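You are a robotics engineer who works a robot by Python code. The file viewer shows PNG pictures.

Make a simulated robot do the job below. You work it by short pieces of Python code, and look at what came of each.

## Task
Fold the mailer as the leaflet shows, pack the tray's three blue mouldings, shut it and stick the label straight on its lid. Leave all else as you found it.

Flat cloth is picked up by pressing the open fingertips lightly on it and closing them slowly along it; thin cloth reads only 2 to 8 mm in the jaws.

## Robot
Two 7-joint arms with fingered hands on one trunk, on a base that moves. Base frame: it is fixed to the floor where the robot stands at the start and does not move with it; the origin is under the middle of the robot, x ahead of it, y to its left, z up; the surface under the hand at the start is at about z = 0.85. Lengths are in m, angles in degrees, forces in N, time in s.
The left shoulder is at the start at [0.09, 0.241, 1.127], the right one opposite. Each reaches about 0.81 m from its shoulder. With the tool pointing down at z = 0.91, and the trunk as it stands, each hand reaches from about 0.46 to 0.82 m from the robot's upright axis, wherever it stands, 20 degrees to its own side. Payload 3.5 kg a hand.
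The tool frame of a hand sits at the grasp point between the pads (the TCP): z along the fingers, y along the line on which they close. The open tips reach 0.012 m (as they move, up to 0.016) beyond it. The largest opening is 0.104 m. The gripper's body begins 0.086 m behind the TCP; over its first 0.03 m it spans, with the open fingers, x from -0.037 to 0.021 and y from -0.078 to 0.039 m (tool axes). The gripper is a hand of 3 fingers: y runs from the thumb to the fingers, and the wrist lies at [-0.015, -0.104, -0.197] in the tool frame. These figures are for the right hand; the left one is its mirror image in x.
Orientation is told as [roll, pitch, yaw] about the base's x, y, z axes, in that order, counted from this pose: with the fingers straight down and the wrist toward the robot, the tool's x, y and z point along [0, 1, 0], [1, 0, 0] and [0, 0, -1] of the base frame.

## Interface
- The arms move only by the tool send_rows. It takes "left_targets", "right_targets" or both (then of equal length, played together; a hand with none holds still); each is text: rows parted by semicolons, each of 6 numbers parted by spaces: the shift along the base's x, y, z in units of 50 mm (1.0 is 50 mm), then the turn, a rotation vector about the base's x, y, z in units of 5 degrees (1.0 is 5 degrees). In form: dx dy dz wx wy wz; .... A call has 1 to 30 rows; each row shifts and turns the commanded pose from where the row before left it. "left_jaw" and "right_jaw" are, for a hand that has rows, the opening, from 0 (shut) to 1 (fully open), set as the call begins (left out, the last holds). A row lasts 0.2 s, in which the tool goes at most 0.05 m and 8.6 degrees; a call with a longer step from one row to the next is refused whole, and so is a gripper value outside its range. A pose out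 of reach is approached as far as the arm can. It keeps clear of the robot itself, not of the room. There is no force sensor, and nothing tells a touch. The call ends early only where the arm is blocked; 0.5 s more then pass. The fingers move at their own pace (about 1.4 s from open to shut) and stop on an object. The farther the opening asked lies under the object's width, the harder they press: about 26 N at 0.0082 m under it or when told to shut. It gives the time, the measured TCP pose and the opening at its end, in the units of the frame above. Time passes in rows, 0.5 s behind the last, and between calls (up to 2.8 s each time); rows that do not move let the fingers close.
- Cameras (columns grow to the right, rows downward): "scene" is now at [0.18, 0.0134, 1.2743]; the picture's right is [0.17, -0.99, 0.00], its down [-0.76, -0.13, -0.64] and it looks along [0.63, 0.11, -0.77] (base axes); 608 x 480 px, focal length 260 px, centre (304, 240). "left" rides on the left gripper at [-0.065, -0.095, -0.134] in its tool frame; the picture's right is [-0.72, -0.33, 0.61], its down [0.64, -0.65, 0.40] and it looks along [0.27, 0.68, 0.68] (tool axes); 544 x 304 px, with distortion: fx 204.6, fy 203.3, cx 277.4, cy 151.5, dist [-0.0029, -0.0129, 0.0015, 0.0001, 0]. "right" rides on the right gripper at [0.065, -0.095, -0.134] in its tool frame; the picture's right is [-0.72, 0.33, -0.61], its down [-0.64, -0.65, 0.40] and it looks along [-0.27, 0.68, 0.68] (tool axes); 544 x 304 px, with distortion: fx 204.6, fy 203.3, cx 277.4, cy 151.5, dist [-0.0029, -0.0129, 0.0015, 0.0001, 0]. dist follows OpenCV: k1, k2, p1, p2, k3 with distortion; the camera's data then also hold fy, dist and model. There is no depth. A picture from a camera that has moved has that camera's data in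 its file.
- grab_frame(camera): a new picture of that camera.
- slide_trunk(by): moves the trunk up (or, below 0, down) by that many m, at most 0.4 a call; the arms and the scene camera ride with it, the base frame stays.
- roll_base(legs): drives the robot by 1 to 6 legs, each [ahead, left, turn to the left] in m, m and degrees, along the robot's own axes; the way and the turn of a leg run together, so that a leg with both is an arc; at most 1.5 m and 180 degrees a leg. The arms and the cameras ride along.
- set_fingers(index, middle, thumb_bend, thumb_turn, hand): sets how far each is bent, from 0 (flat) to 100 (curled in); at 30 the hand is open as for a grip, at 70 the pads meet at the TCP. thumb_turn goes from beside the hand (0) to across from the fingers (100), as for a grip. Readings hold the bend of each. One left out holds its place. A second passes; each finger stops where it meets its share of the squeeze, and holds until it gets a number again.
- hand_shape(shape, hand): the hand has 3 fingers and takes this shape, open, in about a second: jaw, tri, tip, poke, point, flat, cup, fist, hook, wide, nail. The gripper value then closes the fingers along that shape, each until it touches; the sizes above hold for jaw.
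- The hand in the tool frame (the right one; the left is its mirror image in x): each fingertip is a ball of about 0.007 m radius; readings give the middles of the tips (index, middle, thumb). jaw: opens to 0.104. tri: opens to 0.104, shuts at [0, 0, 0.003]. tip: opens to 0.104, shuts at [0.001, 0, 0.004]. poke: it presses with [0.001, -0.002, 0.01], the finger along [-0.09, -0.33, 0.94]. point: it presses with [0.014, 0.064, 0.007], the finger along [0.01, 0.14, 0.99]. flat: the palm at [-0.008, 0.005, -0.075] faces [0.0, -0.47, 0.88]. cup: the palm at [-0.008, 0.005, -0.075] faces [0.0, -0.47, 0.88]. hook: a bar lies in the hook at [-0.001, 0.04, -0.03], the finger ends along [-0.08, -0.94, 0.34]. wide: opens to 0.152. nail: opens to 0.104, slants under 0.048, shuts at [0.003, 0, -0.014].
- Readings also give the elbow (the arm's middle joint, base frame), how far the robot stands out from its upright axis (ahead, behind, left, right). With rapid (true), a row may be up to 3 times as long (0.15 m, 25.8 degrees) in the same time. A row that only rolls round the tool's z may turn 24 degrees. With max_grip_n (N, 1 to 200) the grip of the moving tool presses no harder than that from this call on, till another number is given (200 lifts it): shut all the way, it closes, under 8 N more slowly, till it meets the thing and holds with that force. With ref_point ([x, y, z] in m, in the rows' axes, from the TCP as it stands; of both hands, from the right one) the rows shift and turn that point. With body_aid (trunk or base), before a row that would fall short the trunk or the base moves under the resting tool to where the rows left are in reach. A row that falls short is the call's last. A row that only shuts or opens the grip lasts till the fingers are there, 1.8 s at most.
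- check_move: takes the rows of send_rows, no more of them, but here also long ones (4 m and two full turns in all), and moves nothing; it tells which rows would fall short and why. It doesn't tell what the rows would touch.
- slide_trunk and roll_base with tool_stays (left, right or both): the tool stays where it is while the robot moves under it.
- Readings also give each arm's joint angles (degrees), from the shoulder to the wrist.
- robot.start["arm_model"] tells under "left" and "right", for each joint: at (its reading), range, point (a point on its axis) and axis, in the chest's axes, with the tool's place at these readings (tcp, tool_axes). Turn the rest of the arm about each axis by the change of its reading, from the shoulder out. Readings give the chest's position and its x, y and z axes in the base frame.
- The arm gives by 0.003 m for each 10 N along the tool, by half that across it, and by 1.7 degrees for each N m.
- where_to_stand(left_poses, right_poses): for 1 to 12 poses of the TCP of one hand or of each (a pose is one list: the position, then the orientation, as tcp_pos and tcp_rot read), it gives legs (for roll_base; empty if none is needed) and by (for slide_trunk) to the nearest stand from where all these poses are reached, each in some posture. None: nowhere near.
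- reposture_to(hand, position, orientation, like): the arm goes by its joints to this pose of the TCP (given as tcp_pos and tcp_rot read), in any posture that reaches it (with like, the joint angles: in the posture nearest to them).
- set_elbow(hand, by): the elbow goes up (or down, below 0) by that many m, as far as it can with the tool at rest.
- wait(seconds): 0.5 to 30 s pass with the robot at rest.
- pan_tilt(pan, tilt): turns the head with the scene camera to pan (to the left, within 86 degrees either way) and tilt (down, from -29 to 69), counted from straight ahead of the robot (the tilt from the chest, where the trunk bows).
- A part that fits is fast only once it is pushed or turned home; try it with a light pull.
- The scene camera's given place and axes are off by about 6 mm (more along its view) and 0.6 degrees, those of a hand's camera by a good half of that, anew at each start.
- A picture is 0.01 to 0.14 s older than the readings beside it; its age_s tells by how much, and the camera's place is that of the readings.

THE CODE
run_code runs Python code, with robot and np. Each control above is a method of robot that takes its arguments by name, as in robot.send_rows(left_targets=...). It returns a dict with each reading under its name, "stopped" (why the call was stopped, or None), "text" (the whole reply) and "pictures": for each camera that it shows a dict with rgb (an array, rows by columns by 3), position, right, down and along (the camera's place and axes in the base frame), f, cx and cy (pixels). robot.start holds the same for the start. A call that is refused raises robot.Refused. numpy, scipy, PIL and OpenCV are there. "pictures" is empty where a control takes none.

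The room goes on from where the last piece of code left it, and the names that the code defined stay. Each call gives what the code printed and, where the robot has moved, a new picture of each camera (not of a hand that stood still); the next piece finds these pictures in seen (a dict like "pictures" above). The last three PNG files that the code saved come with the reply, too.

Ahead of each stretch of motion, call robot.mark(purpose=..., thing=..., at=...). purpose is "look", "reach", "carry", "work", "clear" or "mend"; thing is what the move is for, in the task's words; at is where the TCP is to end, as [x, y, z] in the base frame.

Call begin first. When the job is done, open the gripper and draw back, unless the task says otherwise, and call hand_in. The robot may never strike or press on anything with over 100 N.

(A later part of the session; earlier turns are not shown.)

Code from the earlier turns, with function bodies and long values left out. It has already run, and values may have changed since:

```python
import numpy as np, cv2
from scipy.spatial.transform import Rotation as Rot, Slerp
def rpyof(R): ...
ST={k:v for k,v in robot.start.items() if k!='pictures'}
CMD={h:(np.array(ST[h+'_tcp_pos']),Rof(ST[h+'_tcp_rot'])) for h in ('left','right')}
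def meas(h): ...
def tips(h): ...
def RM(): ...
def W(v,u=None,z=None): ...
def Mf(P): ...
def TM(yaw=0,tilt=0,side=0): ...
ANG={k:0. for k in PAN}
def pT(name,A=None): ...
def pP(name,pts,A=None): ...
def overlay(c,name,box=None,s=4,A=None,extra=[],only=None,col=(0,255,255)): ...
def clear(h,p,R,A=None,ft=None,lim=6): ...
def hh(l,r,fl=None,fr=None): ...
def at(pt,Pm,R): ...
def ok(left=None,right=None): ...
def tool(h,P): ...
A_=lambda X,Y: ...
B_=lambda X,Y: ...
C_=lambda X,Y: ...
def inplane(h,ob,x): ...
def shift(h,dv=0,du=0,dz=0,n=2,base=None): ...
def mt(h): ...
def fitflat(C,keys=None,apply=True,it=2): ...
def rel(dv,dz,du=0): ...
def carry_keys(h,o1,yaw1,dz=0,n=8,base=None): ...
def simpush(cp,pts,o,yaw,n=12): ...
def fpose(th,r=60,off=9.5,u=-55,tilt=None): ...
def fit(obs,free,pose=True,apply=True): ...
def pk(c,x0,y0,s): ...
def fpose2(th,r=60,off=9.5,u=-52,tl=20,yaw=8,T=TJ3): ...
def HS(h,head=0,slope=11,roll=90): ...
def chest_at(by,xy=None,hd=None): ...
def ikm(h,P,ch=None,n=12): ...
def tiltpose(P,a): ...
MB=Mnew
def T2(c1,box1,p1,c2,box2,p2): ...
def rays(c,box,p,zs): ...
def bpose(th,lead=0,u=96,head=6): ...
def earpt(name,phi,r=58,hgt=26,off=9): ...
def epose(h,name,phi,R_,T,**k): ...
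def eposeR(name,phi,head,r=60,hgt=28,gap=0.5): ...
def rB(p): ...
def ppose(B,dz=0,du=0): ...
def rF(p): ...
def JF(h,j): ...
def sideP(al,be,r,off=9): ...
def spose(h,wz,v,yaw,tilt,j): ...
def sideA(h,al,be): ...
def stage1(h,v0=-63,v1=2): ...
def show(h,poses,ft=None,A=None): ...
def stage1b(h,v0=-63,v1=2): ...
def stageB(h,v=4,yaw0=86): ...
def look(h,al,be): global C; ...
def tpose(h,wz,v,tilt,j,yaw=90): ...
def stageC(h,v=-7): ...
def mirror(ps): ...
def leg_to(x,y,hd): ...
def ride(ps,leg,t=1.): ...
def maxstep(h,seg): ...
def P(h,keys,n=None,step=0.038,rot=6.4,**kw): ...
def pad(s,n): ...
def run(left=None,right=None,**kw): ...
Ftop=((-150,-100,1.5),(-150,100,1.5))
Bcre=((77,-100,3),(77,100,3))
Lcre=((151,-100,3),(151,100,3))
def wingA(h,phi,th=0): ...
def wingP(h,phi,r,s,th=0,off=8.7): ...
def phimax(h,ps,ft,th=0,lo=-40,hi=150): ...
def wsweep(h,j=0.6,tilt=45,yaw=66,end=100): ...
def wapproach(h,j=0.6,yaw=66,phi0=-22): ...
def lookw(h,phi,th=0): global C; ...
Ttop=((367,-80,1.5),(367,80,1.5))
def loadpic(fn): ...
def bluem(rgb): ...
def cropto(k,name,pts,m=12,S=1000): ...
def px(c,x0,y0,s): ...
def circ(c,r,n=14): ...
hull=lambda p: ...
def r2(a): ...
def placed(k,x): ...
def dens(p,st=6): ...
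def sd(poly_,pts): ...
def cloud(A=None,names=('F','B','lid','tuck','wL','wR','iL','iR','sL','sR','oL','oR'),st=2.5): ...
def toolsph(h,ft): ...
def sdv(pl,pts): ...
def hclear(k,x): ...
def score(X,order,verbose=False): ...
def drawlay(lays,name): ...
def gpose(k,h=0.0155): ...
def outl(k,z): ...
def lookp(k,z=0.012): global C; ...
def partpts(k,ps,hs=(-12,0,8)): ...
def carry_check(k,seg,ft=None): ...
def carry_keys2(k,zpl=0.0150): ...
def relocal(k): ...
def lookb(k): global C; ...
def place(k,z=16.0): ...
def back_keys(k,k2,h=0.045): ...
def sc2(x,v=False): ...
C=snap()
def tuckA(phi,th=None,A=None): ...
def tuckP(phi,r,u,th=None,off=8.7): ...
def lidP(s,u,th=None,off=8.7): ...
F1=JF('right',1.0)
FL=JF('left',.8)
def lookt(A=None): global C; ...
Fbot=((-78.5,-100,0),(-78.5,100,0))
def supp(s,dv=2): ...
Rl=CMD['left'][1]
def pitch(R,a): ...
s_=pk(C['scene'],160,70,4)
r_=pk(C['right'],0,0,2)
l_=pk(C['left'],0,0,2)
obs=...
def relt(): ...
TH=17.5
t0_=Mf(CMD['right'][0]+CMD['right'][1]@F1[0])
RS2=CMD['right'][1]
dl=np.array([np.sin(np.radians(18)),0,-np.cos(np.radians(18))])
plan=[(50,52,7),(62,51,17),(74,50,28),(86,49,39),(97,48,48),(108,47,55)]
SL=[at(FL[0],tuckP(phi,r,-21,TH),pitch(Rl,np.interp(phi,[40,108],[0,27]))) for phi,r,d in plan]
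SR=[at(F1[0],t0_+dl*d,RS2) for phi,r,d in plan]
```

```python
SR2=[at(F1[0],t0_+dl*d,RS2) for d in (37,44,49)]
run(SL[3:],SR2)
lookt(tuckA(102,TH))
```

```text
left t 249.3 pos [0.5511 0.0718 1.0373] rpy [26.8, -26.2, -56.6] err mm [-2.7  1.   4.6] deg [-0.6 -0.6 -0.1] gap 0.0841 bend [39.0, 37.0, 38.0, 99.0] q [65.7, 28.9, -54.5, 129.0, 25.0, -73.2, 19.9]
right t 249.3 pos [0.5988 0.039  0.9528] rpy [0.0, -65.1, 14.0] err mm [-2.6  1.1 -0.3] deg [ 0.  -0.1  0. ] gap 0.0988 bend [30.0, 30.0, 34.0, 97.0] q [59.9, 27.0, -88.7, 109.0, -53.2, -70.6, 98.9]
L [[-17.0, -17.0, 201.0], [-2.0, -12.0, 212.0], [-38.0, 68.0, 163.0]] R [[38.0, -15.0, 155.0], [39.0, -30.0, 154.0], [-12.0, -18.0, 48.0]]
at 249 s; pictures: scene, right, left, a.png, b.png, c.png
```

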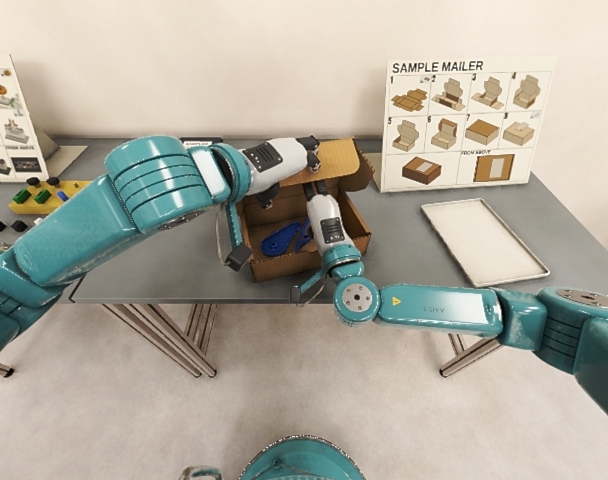

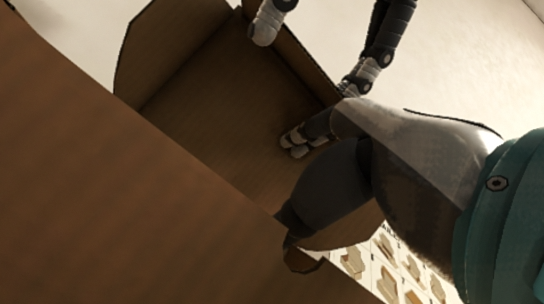

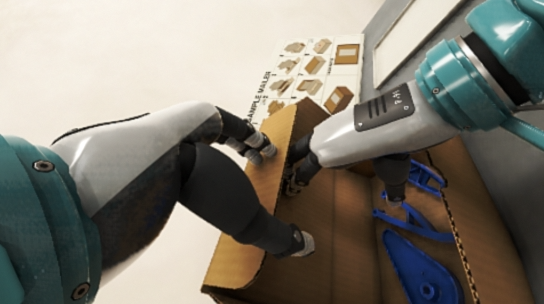

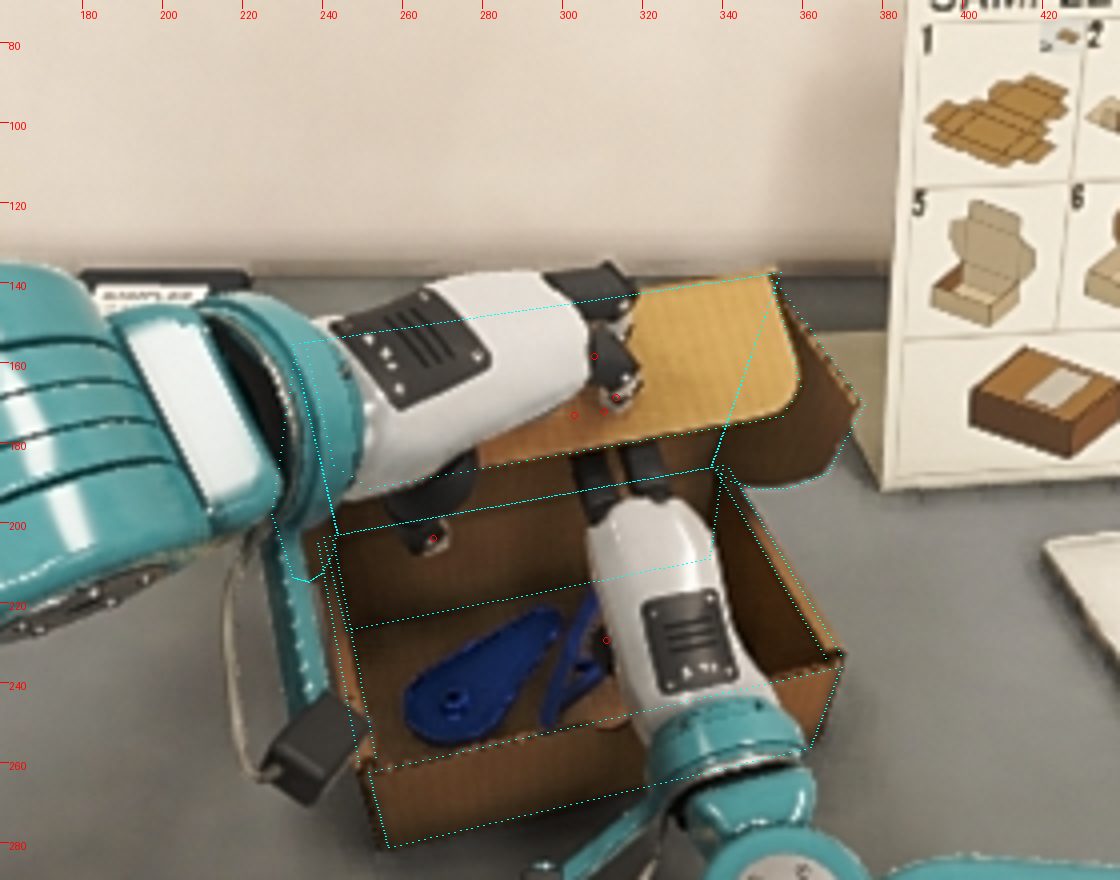

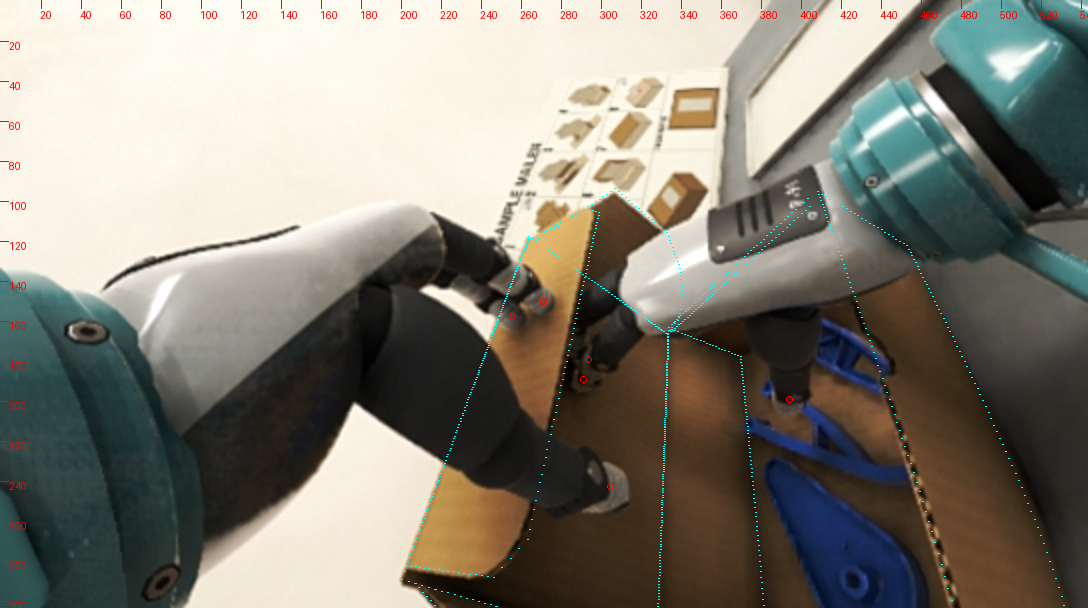

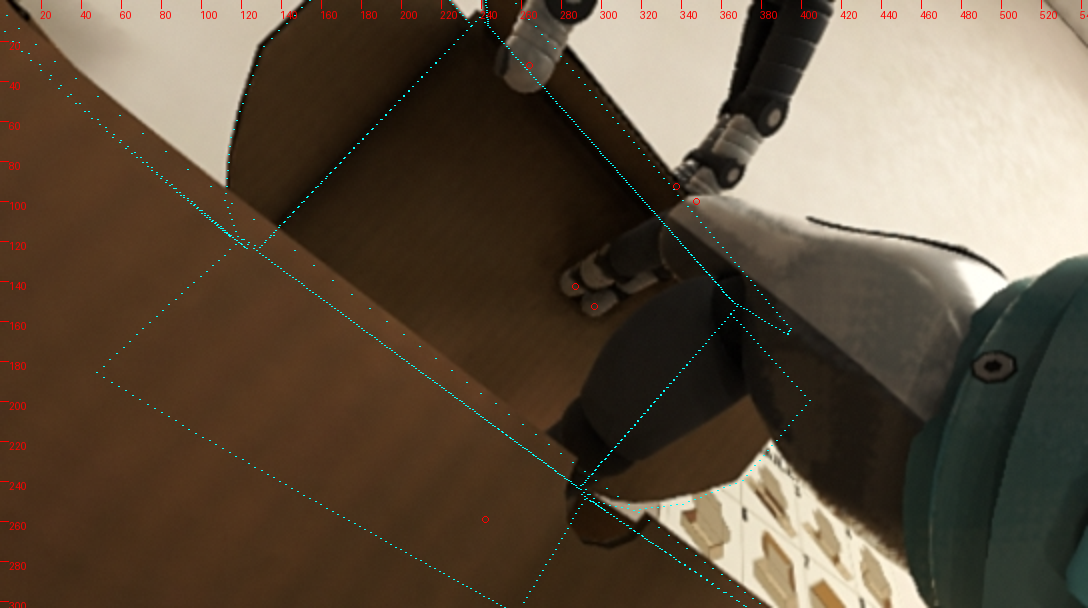

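```python
ANG.update(B=89,lid=9,tuck=68,wL=66,wR=66)
Ahi=dict(ANG,lid=17,B=90.5); Alo=dict(ANG,lid=5,B=88)
J6={h:JF(h,.6) for h in ('left','right')}
RWg={'left':TM(-66,45),'right':TM(58,45)}
def wpose(h,phi,th,r=38,s=98,R=None,extra=0):
    A=dict(ANG); A['lid']=th; n='wL' if h=='left' else 'wR'; A[n]=phi; sg=1 if h=='left' else -1
    return at(J6[h][0],pP(n,[(151+s,sg*(107+r),1.5-8.7-extra)],A)[0],RWg[h] if R is None else R)
apL=wpose('left',66,9,extra=13); apR=wpose('right',66,9,extra=13)
Rn=CMD['left'][1]
lk=[at(FL[0],(-17,-19,230),pitch(Rl,21)),at(FL[0],(-14,-10,262),pitch(Rl,12)),at(FL[0],(-22,75,265),TM(-62,26)),at(J6['left'][0],(-12,158,215),TM(-66,40)),apL]
r0=CMD['right']; m0=Mf(r0[0]); print(np.round(m0))
rk=[(W(m0[0]-10,m0[1],m0[2]+14),TM(0,63)),(W(-55,-45,130),TM(12,56)),(W(-75,-115,138),TM(32,50)),(W(-42,-178,146),TM(50,46)),apR]
sl=P('left',lk,n=13); sr=[r0]+P('right',rk,n=12)
for h,seg in (('left',sl),('right',sr)):
    for i,ps in enumerate(seg):
        ft=JF(h,0.6 if i>0 else 0.8)
        print(h,np.round(Mf(ps[0]+ps[1]@ft[0])),clear(h,*ps,Alo,ft,7),clear(h,*ps,Ahi,ft,7))
print([hh(a,b,J6['left'],J6['right'])[0] for a,b in zip(sl,sr)],len(sl),len(sr),ok(sl,sr))
```

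```text
[ 13. -20. 103.]
left [-15. -20. 213.] {} {'tuck': ('index', -7.1)}
left [-20. -10. 226.] {} {'tuck': ('indextip', -5.3)}
left [-20.  -8. 246.] {} {'tuck': ('thumbtip', -0.1)}
left [-18.  -1. 258.] {} {'tuck': ('thumbtip', 3.8)}
left [-21.  22. 260.] {} {'tuck': ('thumbtip', 6.4)}
left [-27.  62. 260.] {} {}
left [-24.  95. 259.] {} {}
left [-17. 130. 244.] {} {}
left [-12. 154. 224.] {} {}
left [-10. 158. 207.] {} {}
left [  5. 154. 192.] {} {}
left [ 24. 148. 179.] {} {}
left [ 39. 142. 169.] {} {}
right [ 37. -15. 145.] {} {}
right [ 22. -14. 150.] {} {}
right [  1. -17. 155.] {} {}
right [-24. -26. 158.] {} {}
right [-35. -42. 161.] {} {}
right [-43. -63. 162.] {} {}
right [-51. -85. 164.] {} {}
right [ -56. -106.  166.] {} {}
right [ -49. -132.  169.] {} {}
right [ -33. -150.  171.] {} {}
right [ -11. -153.  170.] {} {}
right [  15. -149.  170.] {} {}
right [  39. -142.  169.] {} {}
[26, 27, 45, 66, 88, 136, 187, 237, 280, 296, 293, 283, 271] 13 13 True
at 249 s; pictures: scene
```

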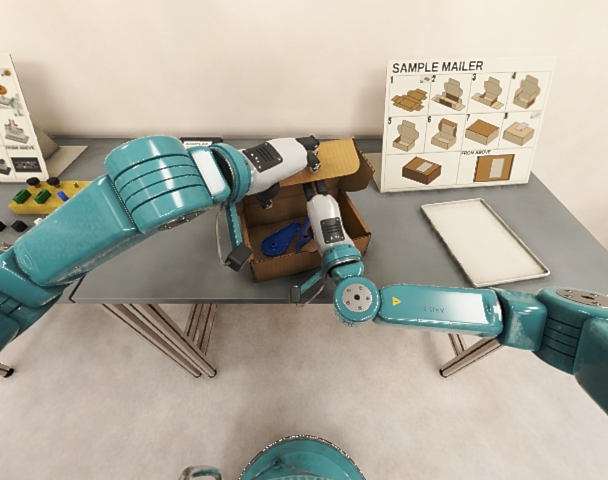

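```python
import glob
print(ANG); print(MB)
lookt(ANG)
```

```text
{'base': 0.0, 'F': 85.5, 'B': 89, 'lid': 9, 'tuck': 68, 'eFL': 90, 'eBL': 90, 'wL': 66, 'oL': 90, 'sL': 90, 'iL': 90, 'eFR': 90, 'eBR': 90, 'wR': 66, 'oR': 90, 'sR': 90, 'iR': 90}
{'o': array([0.5833, 0.0538, 0.8503]), 'yaw': np.float64(16.153083988641914)}
L [[-17.0, -17.0, 201.0], [-2.0, -12.0, 212.0], [-38.0, 68.0, 163.0]] R [[38.0, -15.0, 155.0], [39.0, -30.0, 154.0], [-12.0, -18.0, 48.0]]
at 249 s; pictures: a.png, b.png, c.png
```

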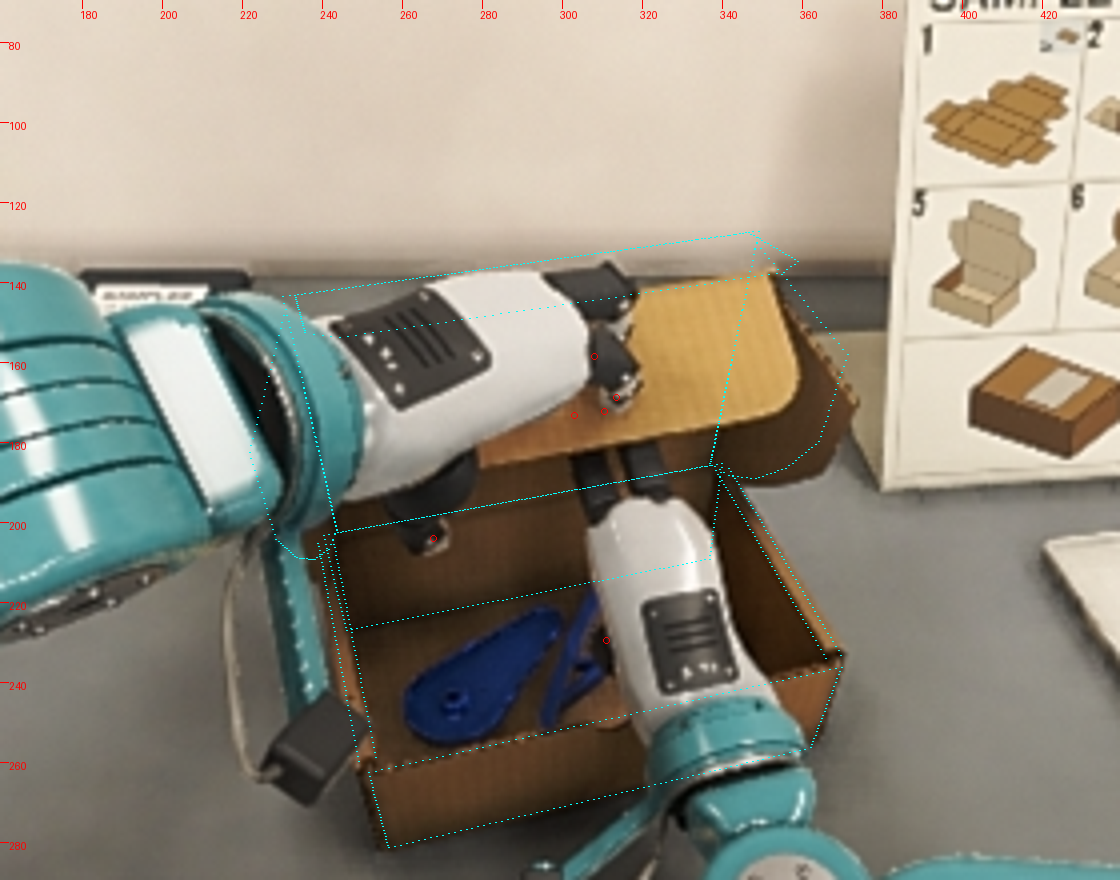

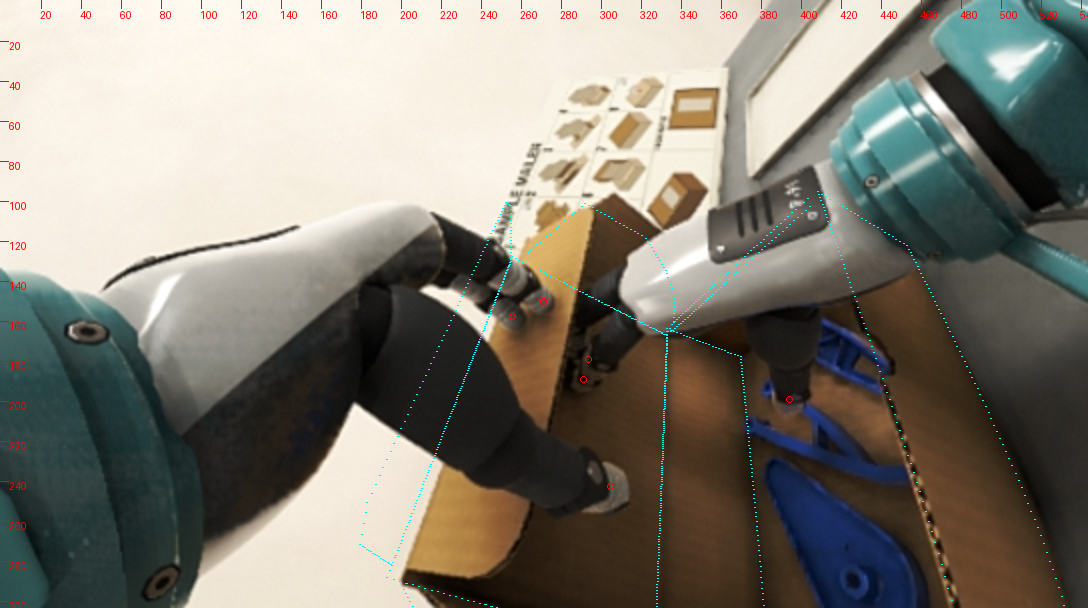

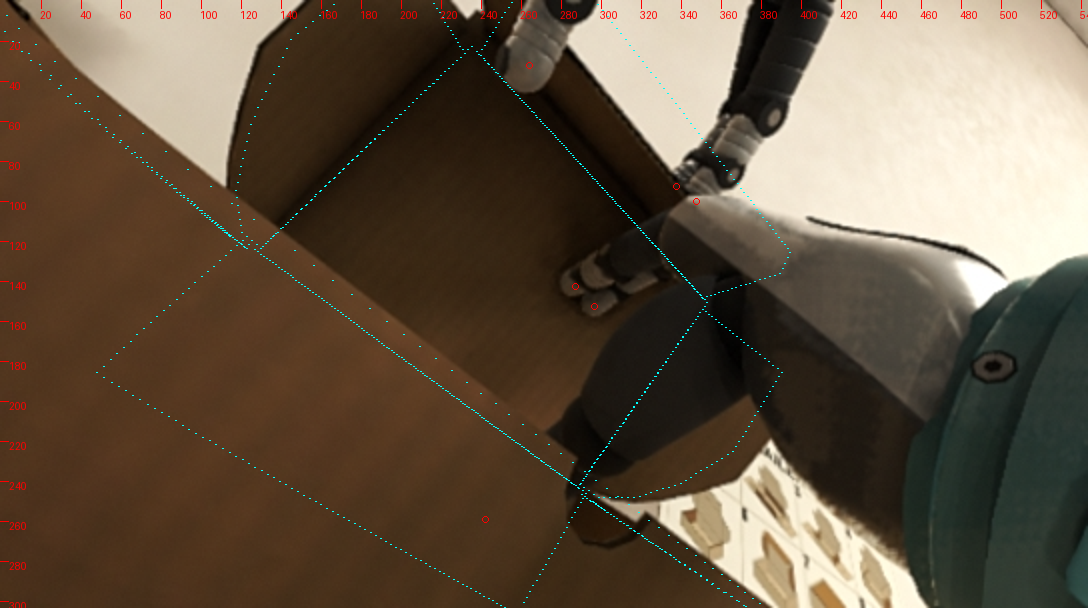

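```python
for th in (9,17):
    A=dict(ANG); A['lid']=th
    print('lid',th)
    show('left',sl,JF('left',0.7),A)
    show('right',sr,JF('right',0.7),A)
print([hh(a,b,JF('left',0.7),JF('right',0.7)) for a,b in zip(sl,sr)])
print(J6, {h:rpyof(RWg[h]) for h in RWg})
```

```text
lid 9
[0.551 0.071 1.049] [ 24. -25. -55.] tips [[-17, -16, 211], [-3, -8, 217], [-38, 63, 177]] {'tuck': ('middle', -2.2)}
[0.548 0.071 1.066] [ 20. -23. -54.] tips [[-19, -15, 228], [-4, -7, 233], [-42, 64, 196]] {'tuck': ('middle', -2.8)}
[0.547 0.074 1.087] [ 16. -22. -52.] tips [[-18, -12, 248], [-3, -4, 252], [-43, 67, 217]] {'tuck': ('middletip', 3.9)}
[0.547 0.08  1.1  ] [ 12. -20. -51.] tips [[-16, -6, 260], [-1, 2, 263], [-44, 73, 232]] {}
[0.536 0.1   1.1  ] [  7. -22. -49.] tips [[-19, 17, 262], [-4, 25, 264], [-49, 94, 230]] {}
[0.519 0.136 1.099] [  3. -25. -47.] tips [[-25, 57, 263], [-10, 65, 263], [-56, 132, 227]] {}
[0.513 0.169 1.095] [ -0. -28. -46.] tips [[-22, 91, 262], [-7, 99, 262], [-53, 163, 221]] {}
[0.512 0.203 1.077] [ -0. -33. -48.] tips [[-15, 126, 247], [0, 133, 247], [-42, 195, 200]] {}
[0.512 0.227 1.054] [ -0. -38. -49.] tips [[-10, 150, 227], [5, 157, 227], [-34, 216, 174]] {}
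[0.514 0.23  1.035] [  0. -41. -50.] tips [[-8, 154, 211], [7, 161, 211], [-30, 218, 154]] {}
[0.53  0.23  1.019] [ -0. -43. -50.] tips [[7, 150, 195], [22, 157, 195], [-14, 212, 137]] {}
[0.55  0.229 1.006] [ -0. -44. -50.] tips [[25, 144, 183], [41, 151, 183], [5, 205, 122]] {}
[0.567 0.228 0.995] [ -0. -45. -50.] tips [[41, 139, 173], [56, 146, 173], [20, 199, 111]] {}
[0.601 0.038 0.953] [  0. -65.  14.] tips [[35, -15, 140], [34, -32, 140], [-3, -20, 61]] {'F': ('thumb', 3.1)}
[0.59  0.035 0.968] [ -0. -63.  17.] tips [[25, -14, 154], [25, -31, 154], [-16, -21, 77]] {}
[0.571 0.024 0.974] [ -0. -60.  21.] tips [[4, -17, 160], [5, -34, 160], [-40, -26, 84]] {}
[0.548 0.006 0.978] [ -0. -58.  25.] tips [[-22, -26, 163], [-19, -42, 163], [-68, -39, 89]] {}
[ 0.543 -0.015  0.982] [ -0. -55.  31.] tips [[-32, -41, 165], [-28, -58, 165], [-80, -60, 93]] {}
[ 0.543 -0.039  0.985] [ -0. -53.  38.] tips [[-40, -62, 167], [-33, -78, 167], [-87, -87, 97]] {}
[ 0.543 -0.065  0.987] [ -0. -51.  45.] tips [[-48, -84, 168], [-40, -99, 168], [-94, -116, 100]] {}
[ 0.546 -0.09   0.99 ] [ -0. -49.  52.] tips [[-54, -104, 170], [-44, -118, 170], [-97, -143, 104]] {}
[ 0.564 -0.114  0.994] [ -0. -48.  59.] tips [[-46, -130, 173], [-35, -143, 173], [-86, -175, 109]] {}
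[ 0.587 -0.128  0.996] [ -0. -46.  65.] tips [[-30, -147, 175], [-17, -158, 175], [-66, -197, 112]] {}
[ 0.61  -0.126  0.996] [ -0. -46.  69.] tips [[-9, -150, 174], [5, -160, 174], [-42, -203, 112]] {}
[ 0.636 -0.115  0.996] [ -0. -45.  72.] tips [[18, -146, 174], [32, -155, 174], [-13, -201, 112]] {}
[ 0.658 -0.102  0.995] [  0. -45.  74.] tips [[41, -139, 173], [55, -148, 173], [13, -196, 111]] {}
lid 17
[0.551 0.071 1.049] [ 24. -25. -55.] tips [[-17, -16, 211], [-3, -8, 217], [-38, 63, 177]] {'tuck': ('index', -5.7)}
[0.548 0.071 1.066] [ 20. -23. -54.] tips [[-19, -15, 228], [-4, -7, 233], [-42, 64, 196]] {'tuck': ('indextip', -6.2)}
[0.547 0.074 1.087] [ 16. -22. -52.] tips [[-18, -12, 248], [-3, -4, 252], [-43, 67, 217]] {}
[0.547 0.08  1.1  ] [ 12. -20. -51.] tips [[-16, -6, 260], [-1, 2, 263], [-44, 73, 232]] {}
[0.536 0.1   1.1  ] [  7. -22. -49.] tips [[-19, 17, 262], [-4, 25, 264], [-49, 94, 230]] {}
[0.519 0.136 1.099] [  3. -25. -47.] tips [[-25, 57, 263], [-10, 65, 263], [-56, 132, 227]] {}
[0.513 0.169 1.095] [ -0. -28. -46.] tips [[-22, 91, 262], [-7, 99, 262], [-53, 163, 221]] {}
[0.512 0.203 1.077] [ -0. -33. -48.] tips [[-15, 126, 247], [0, 133, 247], [-42, 195, 200]] {}
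[0.512 0.227 1.054] [ -0. -38. -49.] tips [[-10, 150, 227], [5, 157, 227], [-34, 216, 174]] {}
[0.514 0.23  1.035] [  0. -41. -50.] tips [[-8, 154, 211], [7, 161, 211], [-30, 218, 154]] {}
[0.53  0.23  1.019] [ -0. -43. -50.] tips [[7, 150, 195], [22, 157, 195], [-14, 212, 137]] {}
[0.55  0.229 1.006] [ -0. -44. -50.] tips [[25, 144, 183], [41, 151, 183], [5, 205, 122]] {}
[0.567 0.228 0.995] [ -0. -45. -50.] tips [[41, 139, 173], [56, 146, 173], [20, 199, 111]] {}
[0.601 0.038 0.953] [  0. -65.  14.] tips [[35, -15, 140], [34, -32, 140], [-3, -20, 61]] {'F': ('thumb', 3.1)}
[0.59  0.035 0.968] [ -0. -63.  17.] tips [[25, -14, 154], [25, -31, 154], [-16, -21, 77]] {}
[0.571 0.024 0.974] [ -0. -60.  21.] tips [[4, -17, 160], [5, -34, 160], [-40, -26, 84]] {}
[0.548 0.006 0.978] [ -0. -58.  25.] tips [[-22, -26, 163], [-19, -42, 163], [-68, -39, 89]] {}
[ 0.543 -0.015  0.982] [ -0. -55.  31.] tips [[-32, -41, 165], [-28, -58, 165], [-80, -60, 93]] {}
[ 0.543 -0.039  0.985] [ -0. -53.  38.] tips [[-40, -62, 167], [-33, -78, 167], [-87, -87, 97]] {}
[ 0.543 -0.065  0.987] [ -0. -51.  45.] tips [[-48, -84, 168], [-40, -99, 168], [-94, -116, 100]] {}
[ 0.546 -0.09   0.99 ] [ -0. -49.  52.] tips [[-54, -104, 170], [-44, -118, 170], [-97, -143, 104]] {}
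[ 0.564 -0.114  0.994] [ -0. -48.  59.] tips [[-46, -130, 173], [-35, -143, 173], [-86, -175, 109]] {}
[ 0.587 -0.128  0.996] [ -0. -46.  65.] tips [[-30, -147, 175], [-17, -158, 175], [-66, -197, 112]] {}
[ 0.61  -0.126  0.996] [ -0. -46.  69.] tips [[-9, -150, 174], [5, -160, 174], [-42, -203, 112]] {}
[ 0.636 -0.115  0.996] [ -0. -45.  72.] tips [[18, -146, 174], [32, -155, 174], [-13, -201, 112]] {}
[ 0.658 -0.102  0.995] [  0. -45.  74.] tips [[41, -139, 173], [55, -148, 173], [13, -196, 111]] {}
[(27, 'indextip', 'index'), (28, 'indextip', 'index'), (45, 'indextip', 'index'), (65, 'indextip', 'index'), (85, 'indextip', 'index'), (132, 'indextip', 'index'), (183, 'indextip', 'index'), (231, 'indextip', 'index'), (274, 'indextip', 'indextip'), (290, 'indextip', 'indextip'), (287, 'indextip', 'indextip'), (276, 'indextip', 'indextip'), (264, 'indextip', 'indextip')]
{'left': [[-0.006, 0.0382, 0.004], [0.011, 0.0382, 0.004], [0, -0.0392, 0.003]], 'right': [[0.006, 0.0382, 0.004], [-0.011, 0.0382, 0.004], [0, -0.0392, 0.003]]} {'left': array([  0.    , -45.    , -49.8469]), 'right': array([ -0.    , -45.    ,  74.1531])}
at 249 s; pictures: none, as the robot has not moved
```

```python
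robot.mark(purpose='reach',thing='wings of the mailer lid',at=[float(x) for x in sr[-1][0]])
r=run(sl,sr,lj=0.6,rj=0.6)
lookt(ANG)
```

```text
left t 252.7 pos [0.5667 0.228  0.9947] rpy [0.2, -44.8, -50.0] err mm [ 0.1 -0.  -0.3] deg [ 0.2  0.  -0. ] gap 0.0606 bend [46.0, 46.0, 47.0, 100.0] q [26.5, 47.0, -12.8, 115.1, 89.9, -37.5, -32.7]
right t 252.7 pos [ 0.6546 -0.1001  0.993 ] rpy [-0.1, -45.3, 74.6] err mm [-3.4  2.2 -2. ] deg [ 0.3 -0.1  0.4] gap 0.0627 bend [46.0, 46.0, 46.0, 99.0] q [64.4, 35.6, -40.0, 64.2, -51.2, 63.6, 104.7]
L [[39.0, 143.0, 169.0], [55.0, 149.0, 169.0], [22.0, 196.0, 115.0]] R [[36.0, -139.0, 168.0], [50.0, -148.0, 167.0], [12.0, -189.0, 113.0]]
at 253 s; pictures: scene, right, left, a.png, b.png, c.png
```

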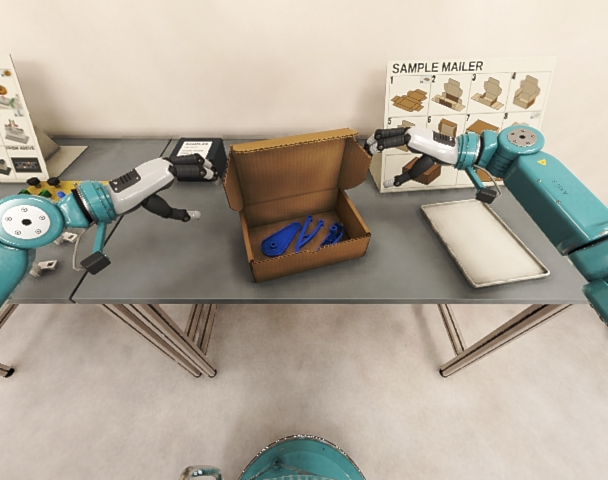

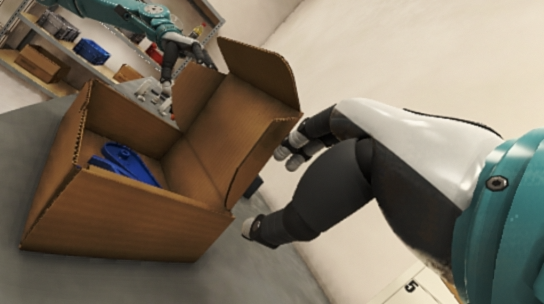

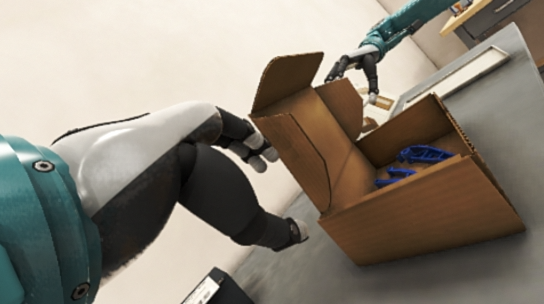

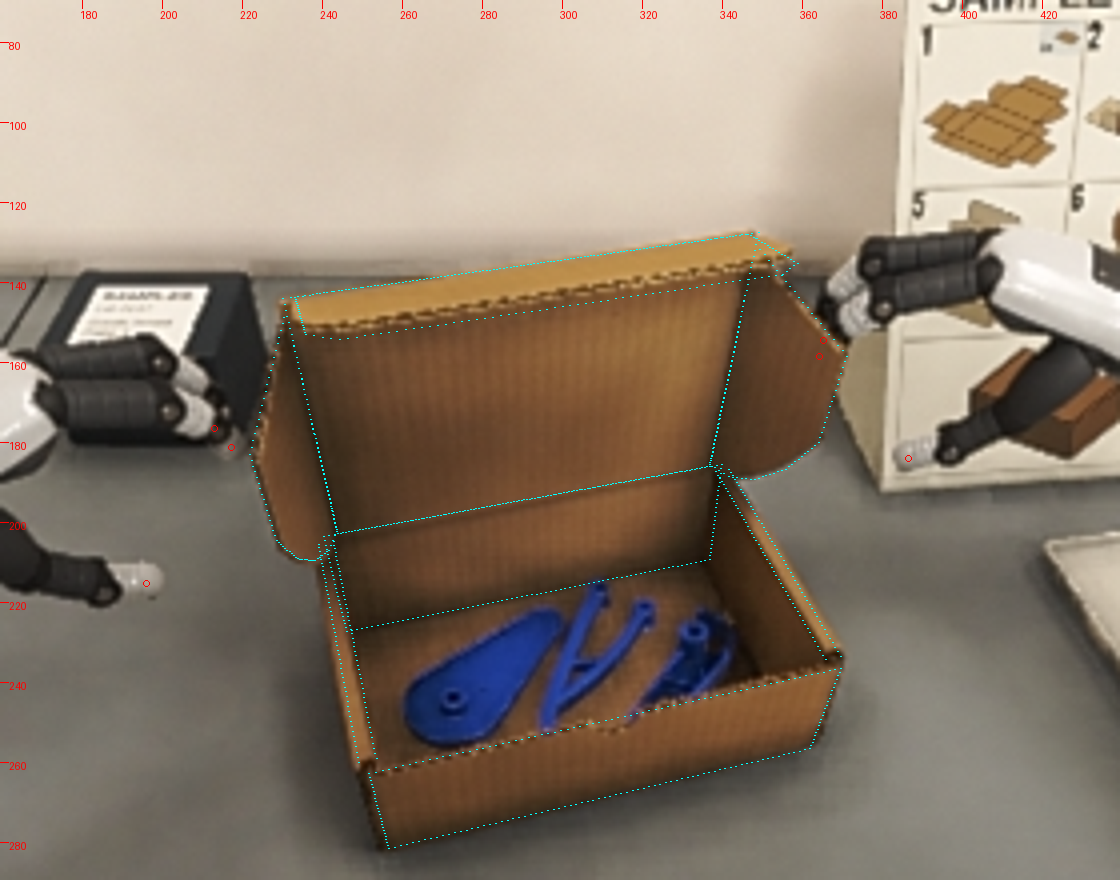

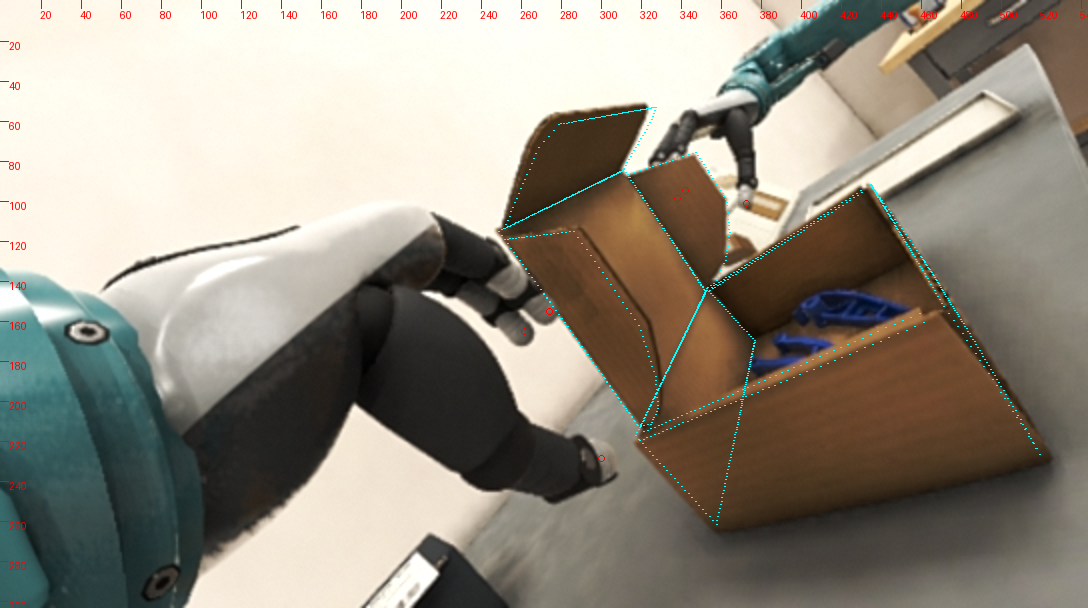

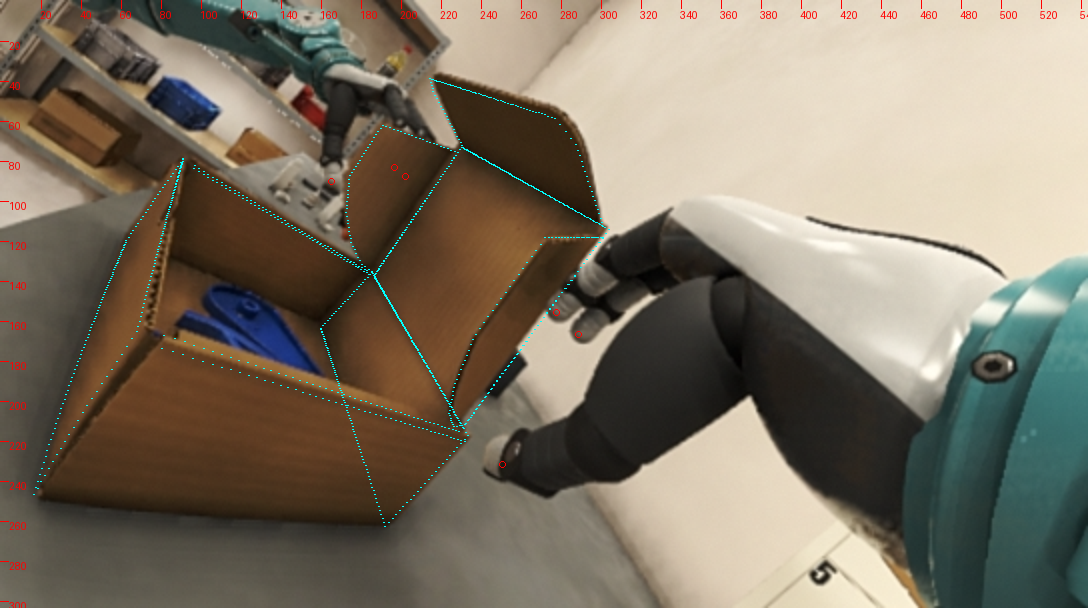

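```python
overlay(C['left'],'b.png',box=(240,40,540,280),s=4,only=[])
overlay(C['right'],'c.png',box=(10,30,310,280),s=4,only=[])
overlay(C['scene'],'a.png',box=(210,115,390,295),s=6,only=[])
```

```text
at 253 s; pictures: b.png, c.png, a.png
```

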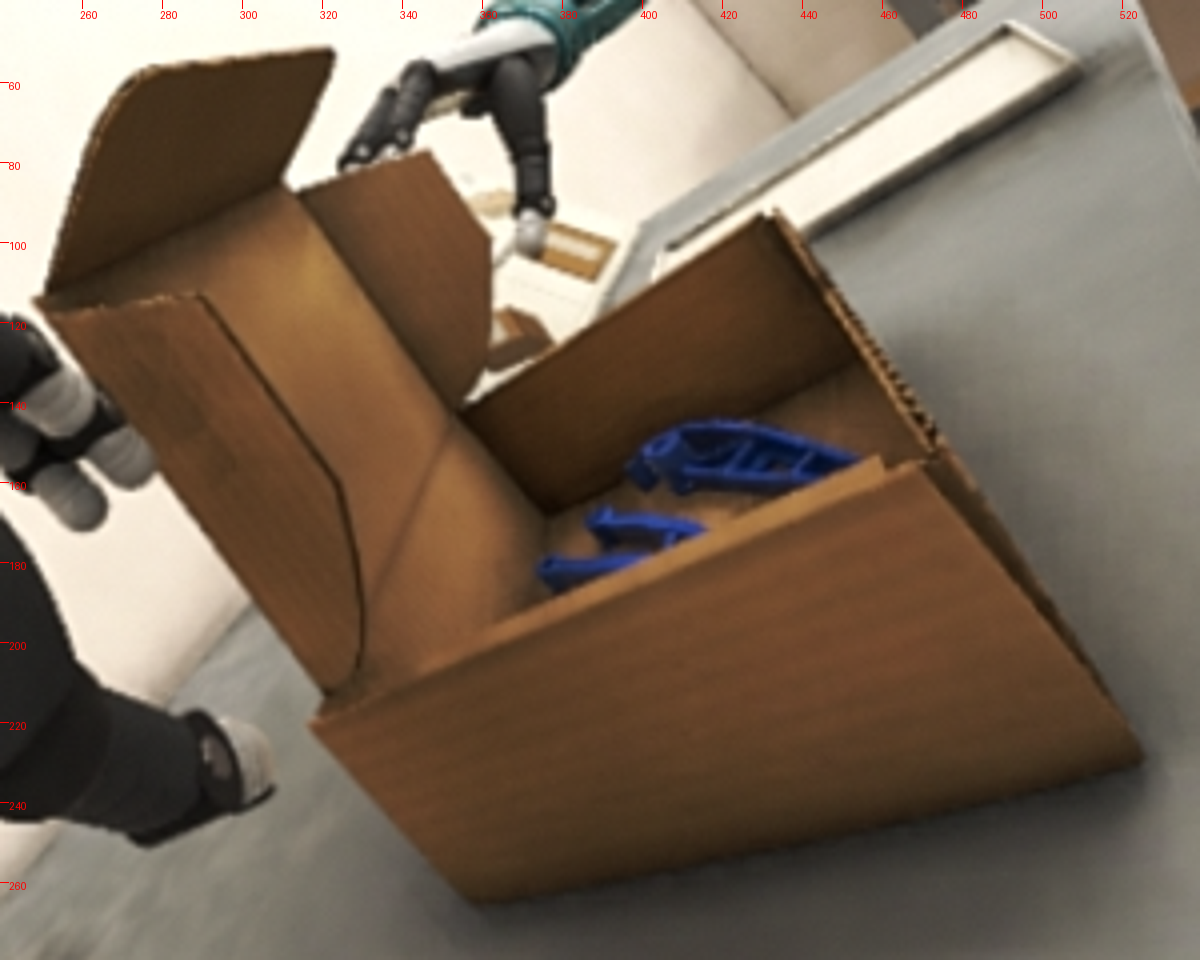

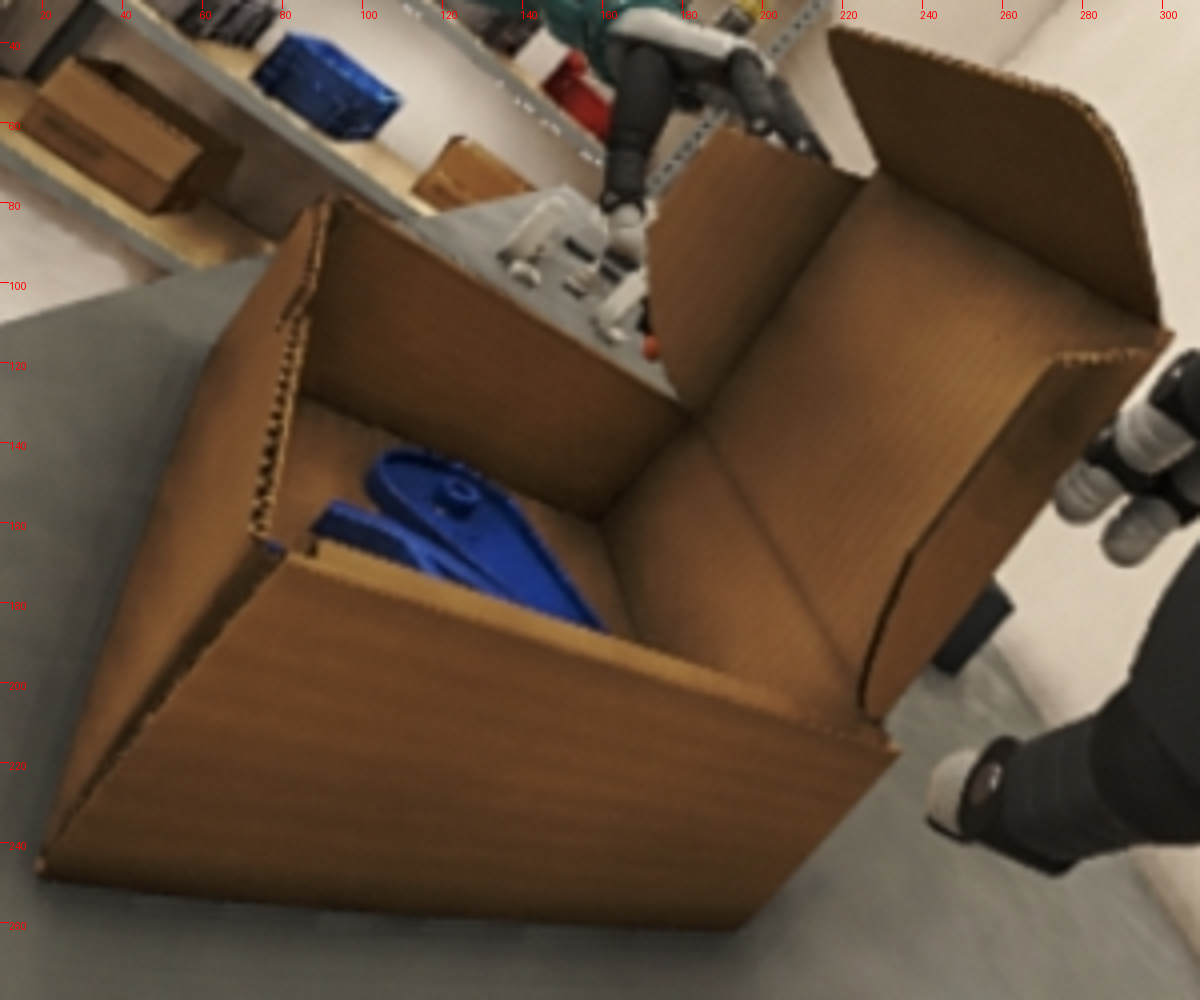

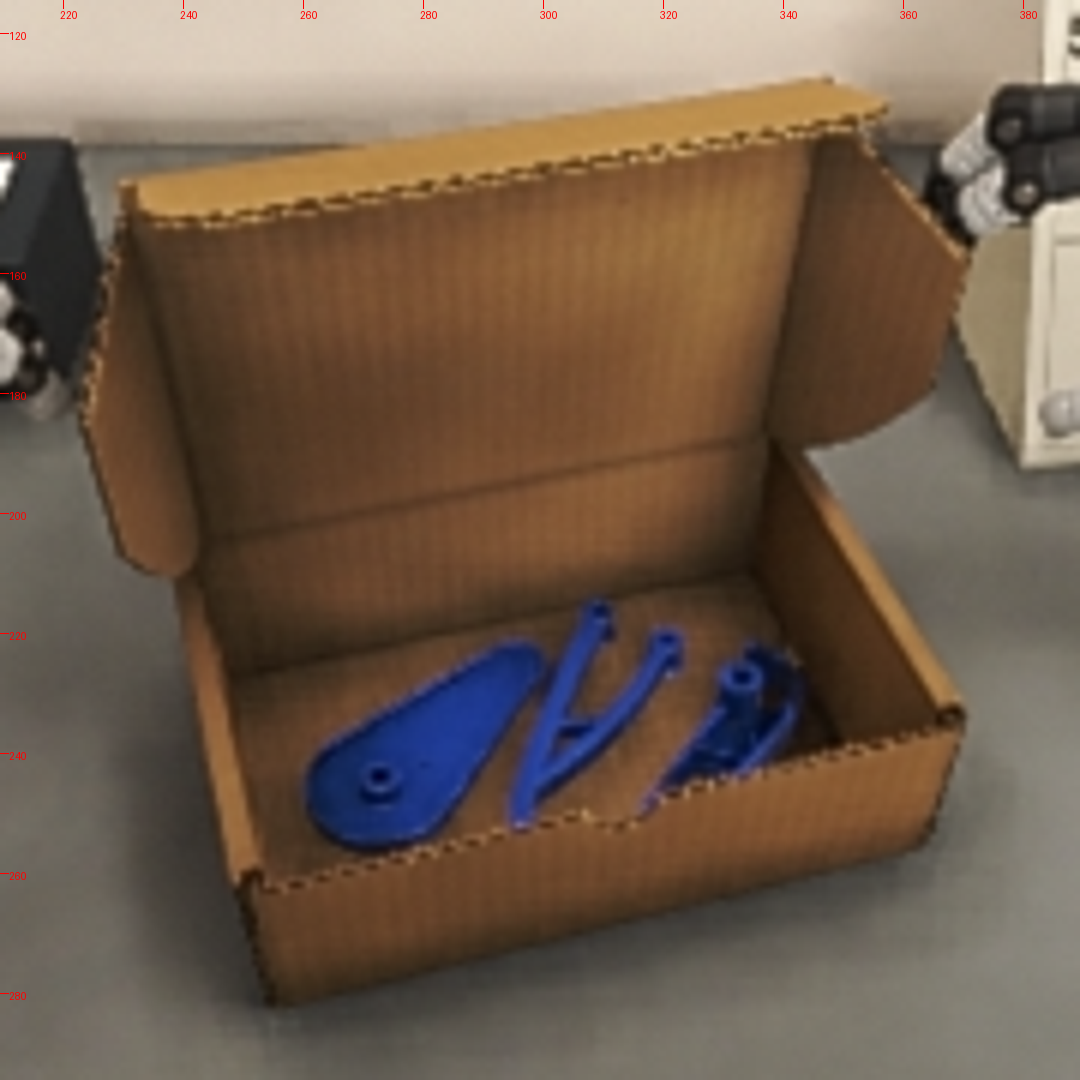

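```python
l=pk(C['left'],240,40,4); r_=pk(C['right'],10,30,4); s=pk(C['scene'],210,115,6)
Tt=((367,-80),(367,80))
obs=[l('wL',(274,171),202,295),l('wL',(220,171),340,482),l('wR',(274,-171),430,152),l('lid',(301,107),38,300),l('tuck',Tt,160,68),l('tuck',Tt,320,49),
 l('base',(-78,119.5,0),1143,760),l('base',(78,119.5,0),478,905),l('base',(78,119.5,74),310,724),l('base',(-78,119.5,74),920,470),
 r_('wR',(274,-171),1053,358),r_('wR',(220,-171),912,553),r_('wL',(274,171),722,128),r_('lid',(301,-107),1168,335),r_('tuck',Tt,840,29),r_('tuck',Tt,1060,93),
 r_('base',(-78,-119.5,0),38,876),r_('base',(78,-119.5,0),740,930),r_('base',(78,-119.5,74),900,750),r_('base',(-78,-119.5,74),287,563),
 s('base',(-78,116,0),272,1005),s('base',(-78,-116,0),925,847),s('F',(-150,114.5),257,888),s('F',(-150,-114.5),965,728),s('lid',(301,107),122,184),s('lid',(301,-107),830,79),s('wL',(274,171),83,412),s('wR',(274,-171),970,262)]
fit(obs,['wL','wR','lid','tuck','F'])
print(MB)
for h,n in (('left','wL'),('right','wR')):
    T=pT(n); print(h,np.round((Mf(tips(h))-T[:3,3])@T[:3,:3]-[151,107*(1 if h=='left' else -1),0],1).tolist(),clear(h,*meas(h),None,None,15))
print(ST['left_fingertips'],ST['right_fingertips'])
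```

```text
shift [0.6 1.1] dyaw 1.06 {'wL': np.float64(68.9), 'wR': np.float64(65.8), 'lid': np.float64(9.5), 'tuck': np.float64(60.8), 'F': np.float64(85.5)} res [ 0.4 -0.7 -1.9  0.1 -0.5 -0.6  0.1 -0.1 -0.3  0.2  1.2  1.6 -1.3  2.1  0.   1.7 -1.2  1.1 -0.6  1.   0.5 -0.1 -1.3 -0.6  1.3  1.1 -0.4  0.4 -2.   6.2 -0.2
  3.6  0.3  3.2 -0.8  4.2  1.5  1.2 -1.5  0.6 -0.4  1.  -1.1 -0.4 -0.8  0.1 -0.2 -0.1 -0.   1.6 -1.2  0.1]
{'o': array([0.5837, 0.0551, 0.8503]), 'yaw': np.float64(17.217455434380533)}
left [[97.6, 34.0, -21.7], [95.6, 21.4, -33.2], [46.7, 75.3, -62.9]] {'wL': ('indextip', 14.7)}
right [[98.0, -42.5, -16.2], [94.8, -33.8, -30.0], [47.6, -92.9, -48.6]] {'wR': ('indextip', 9.2)}
[[-0.006, 0.0378, 0.0035], [0.0111, 0.0384, 0.0036], [-0.0001, -0.0394, 0.0027]] [[0.0063, 0.0389, 0.0036], [-0.0103, 0.038, 0.0044], [0.0002, -0.0391, 0.0025]]
at 253 s; pictures: none, as the robot has not moved
```

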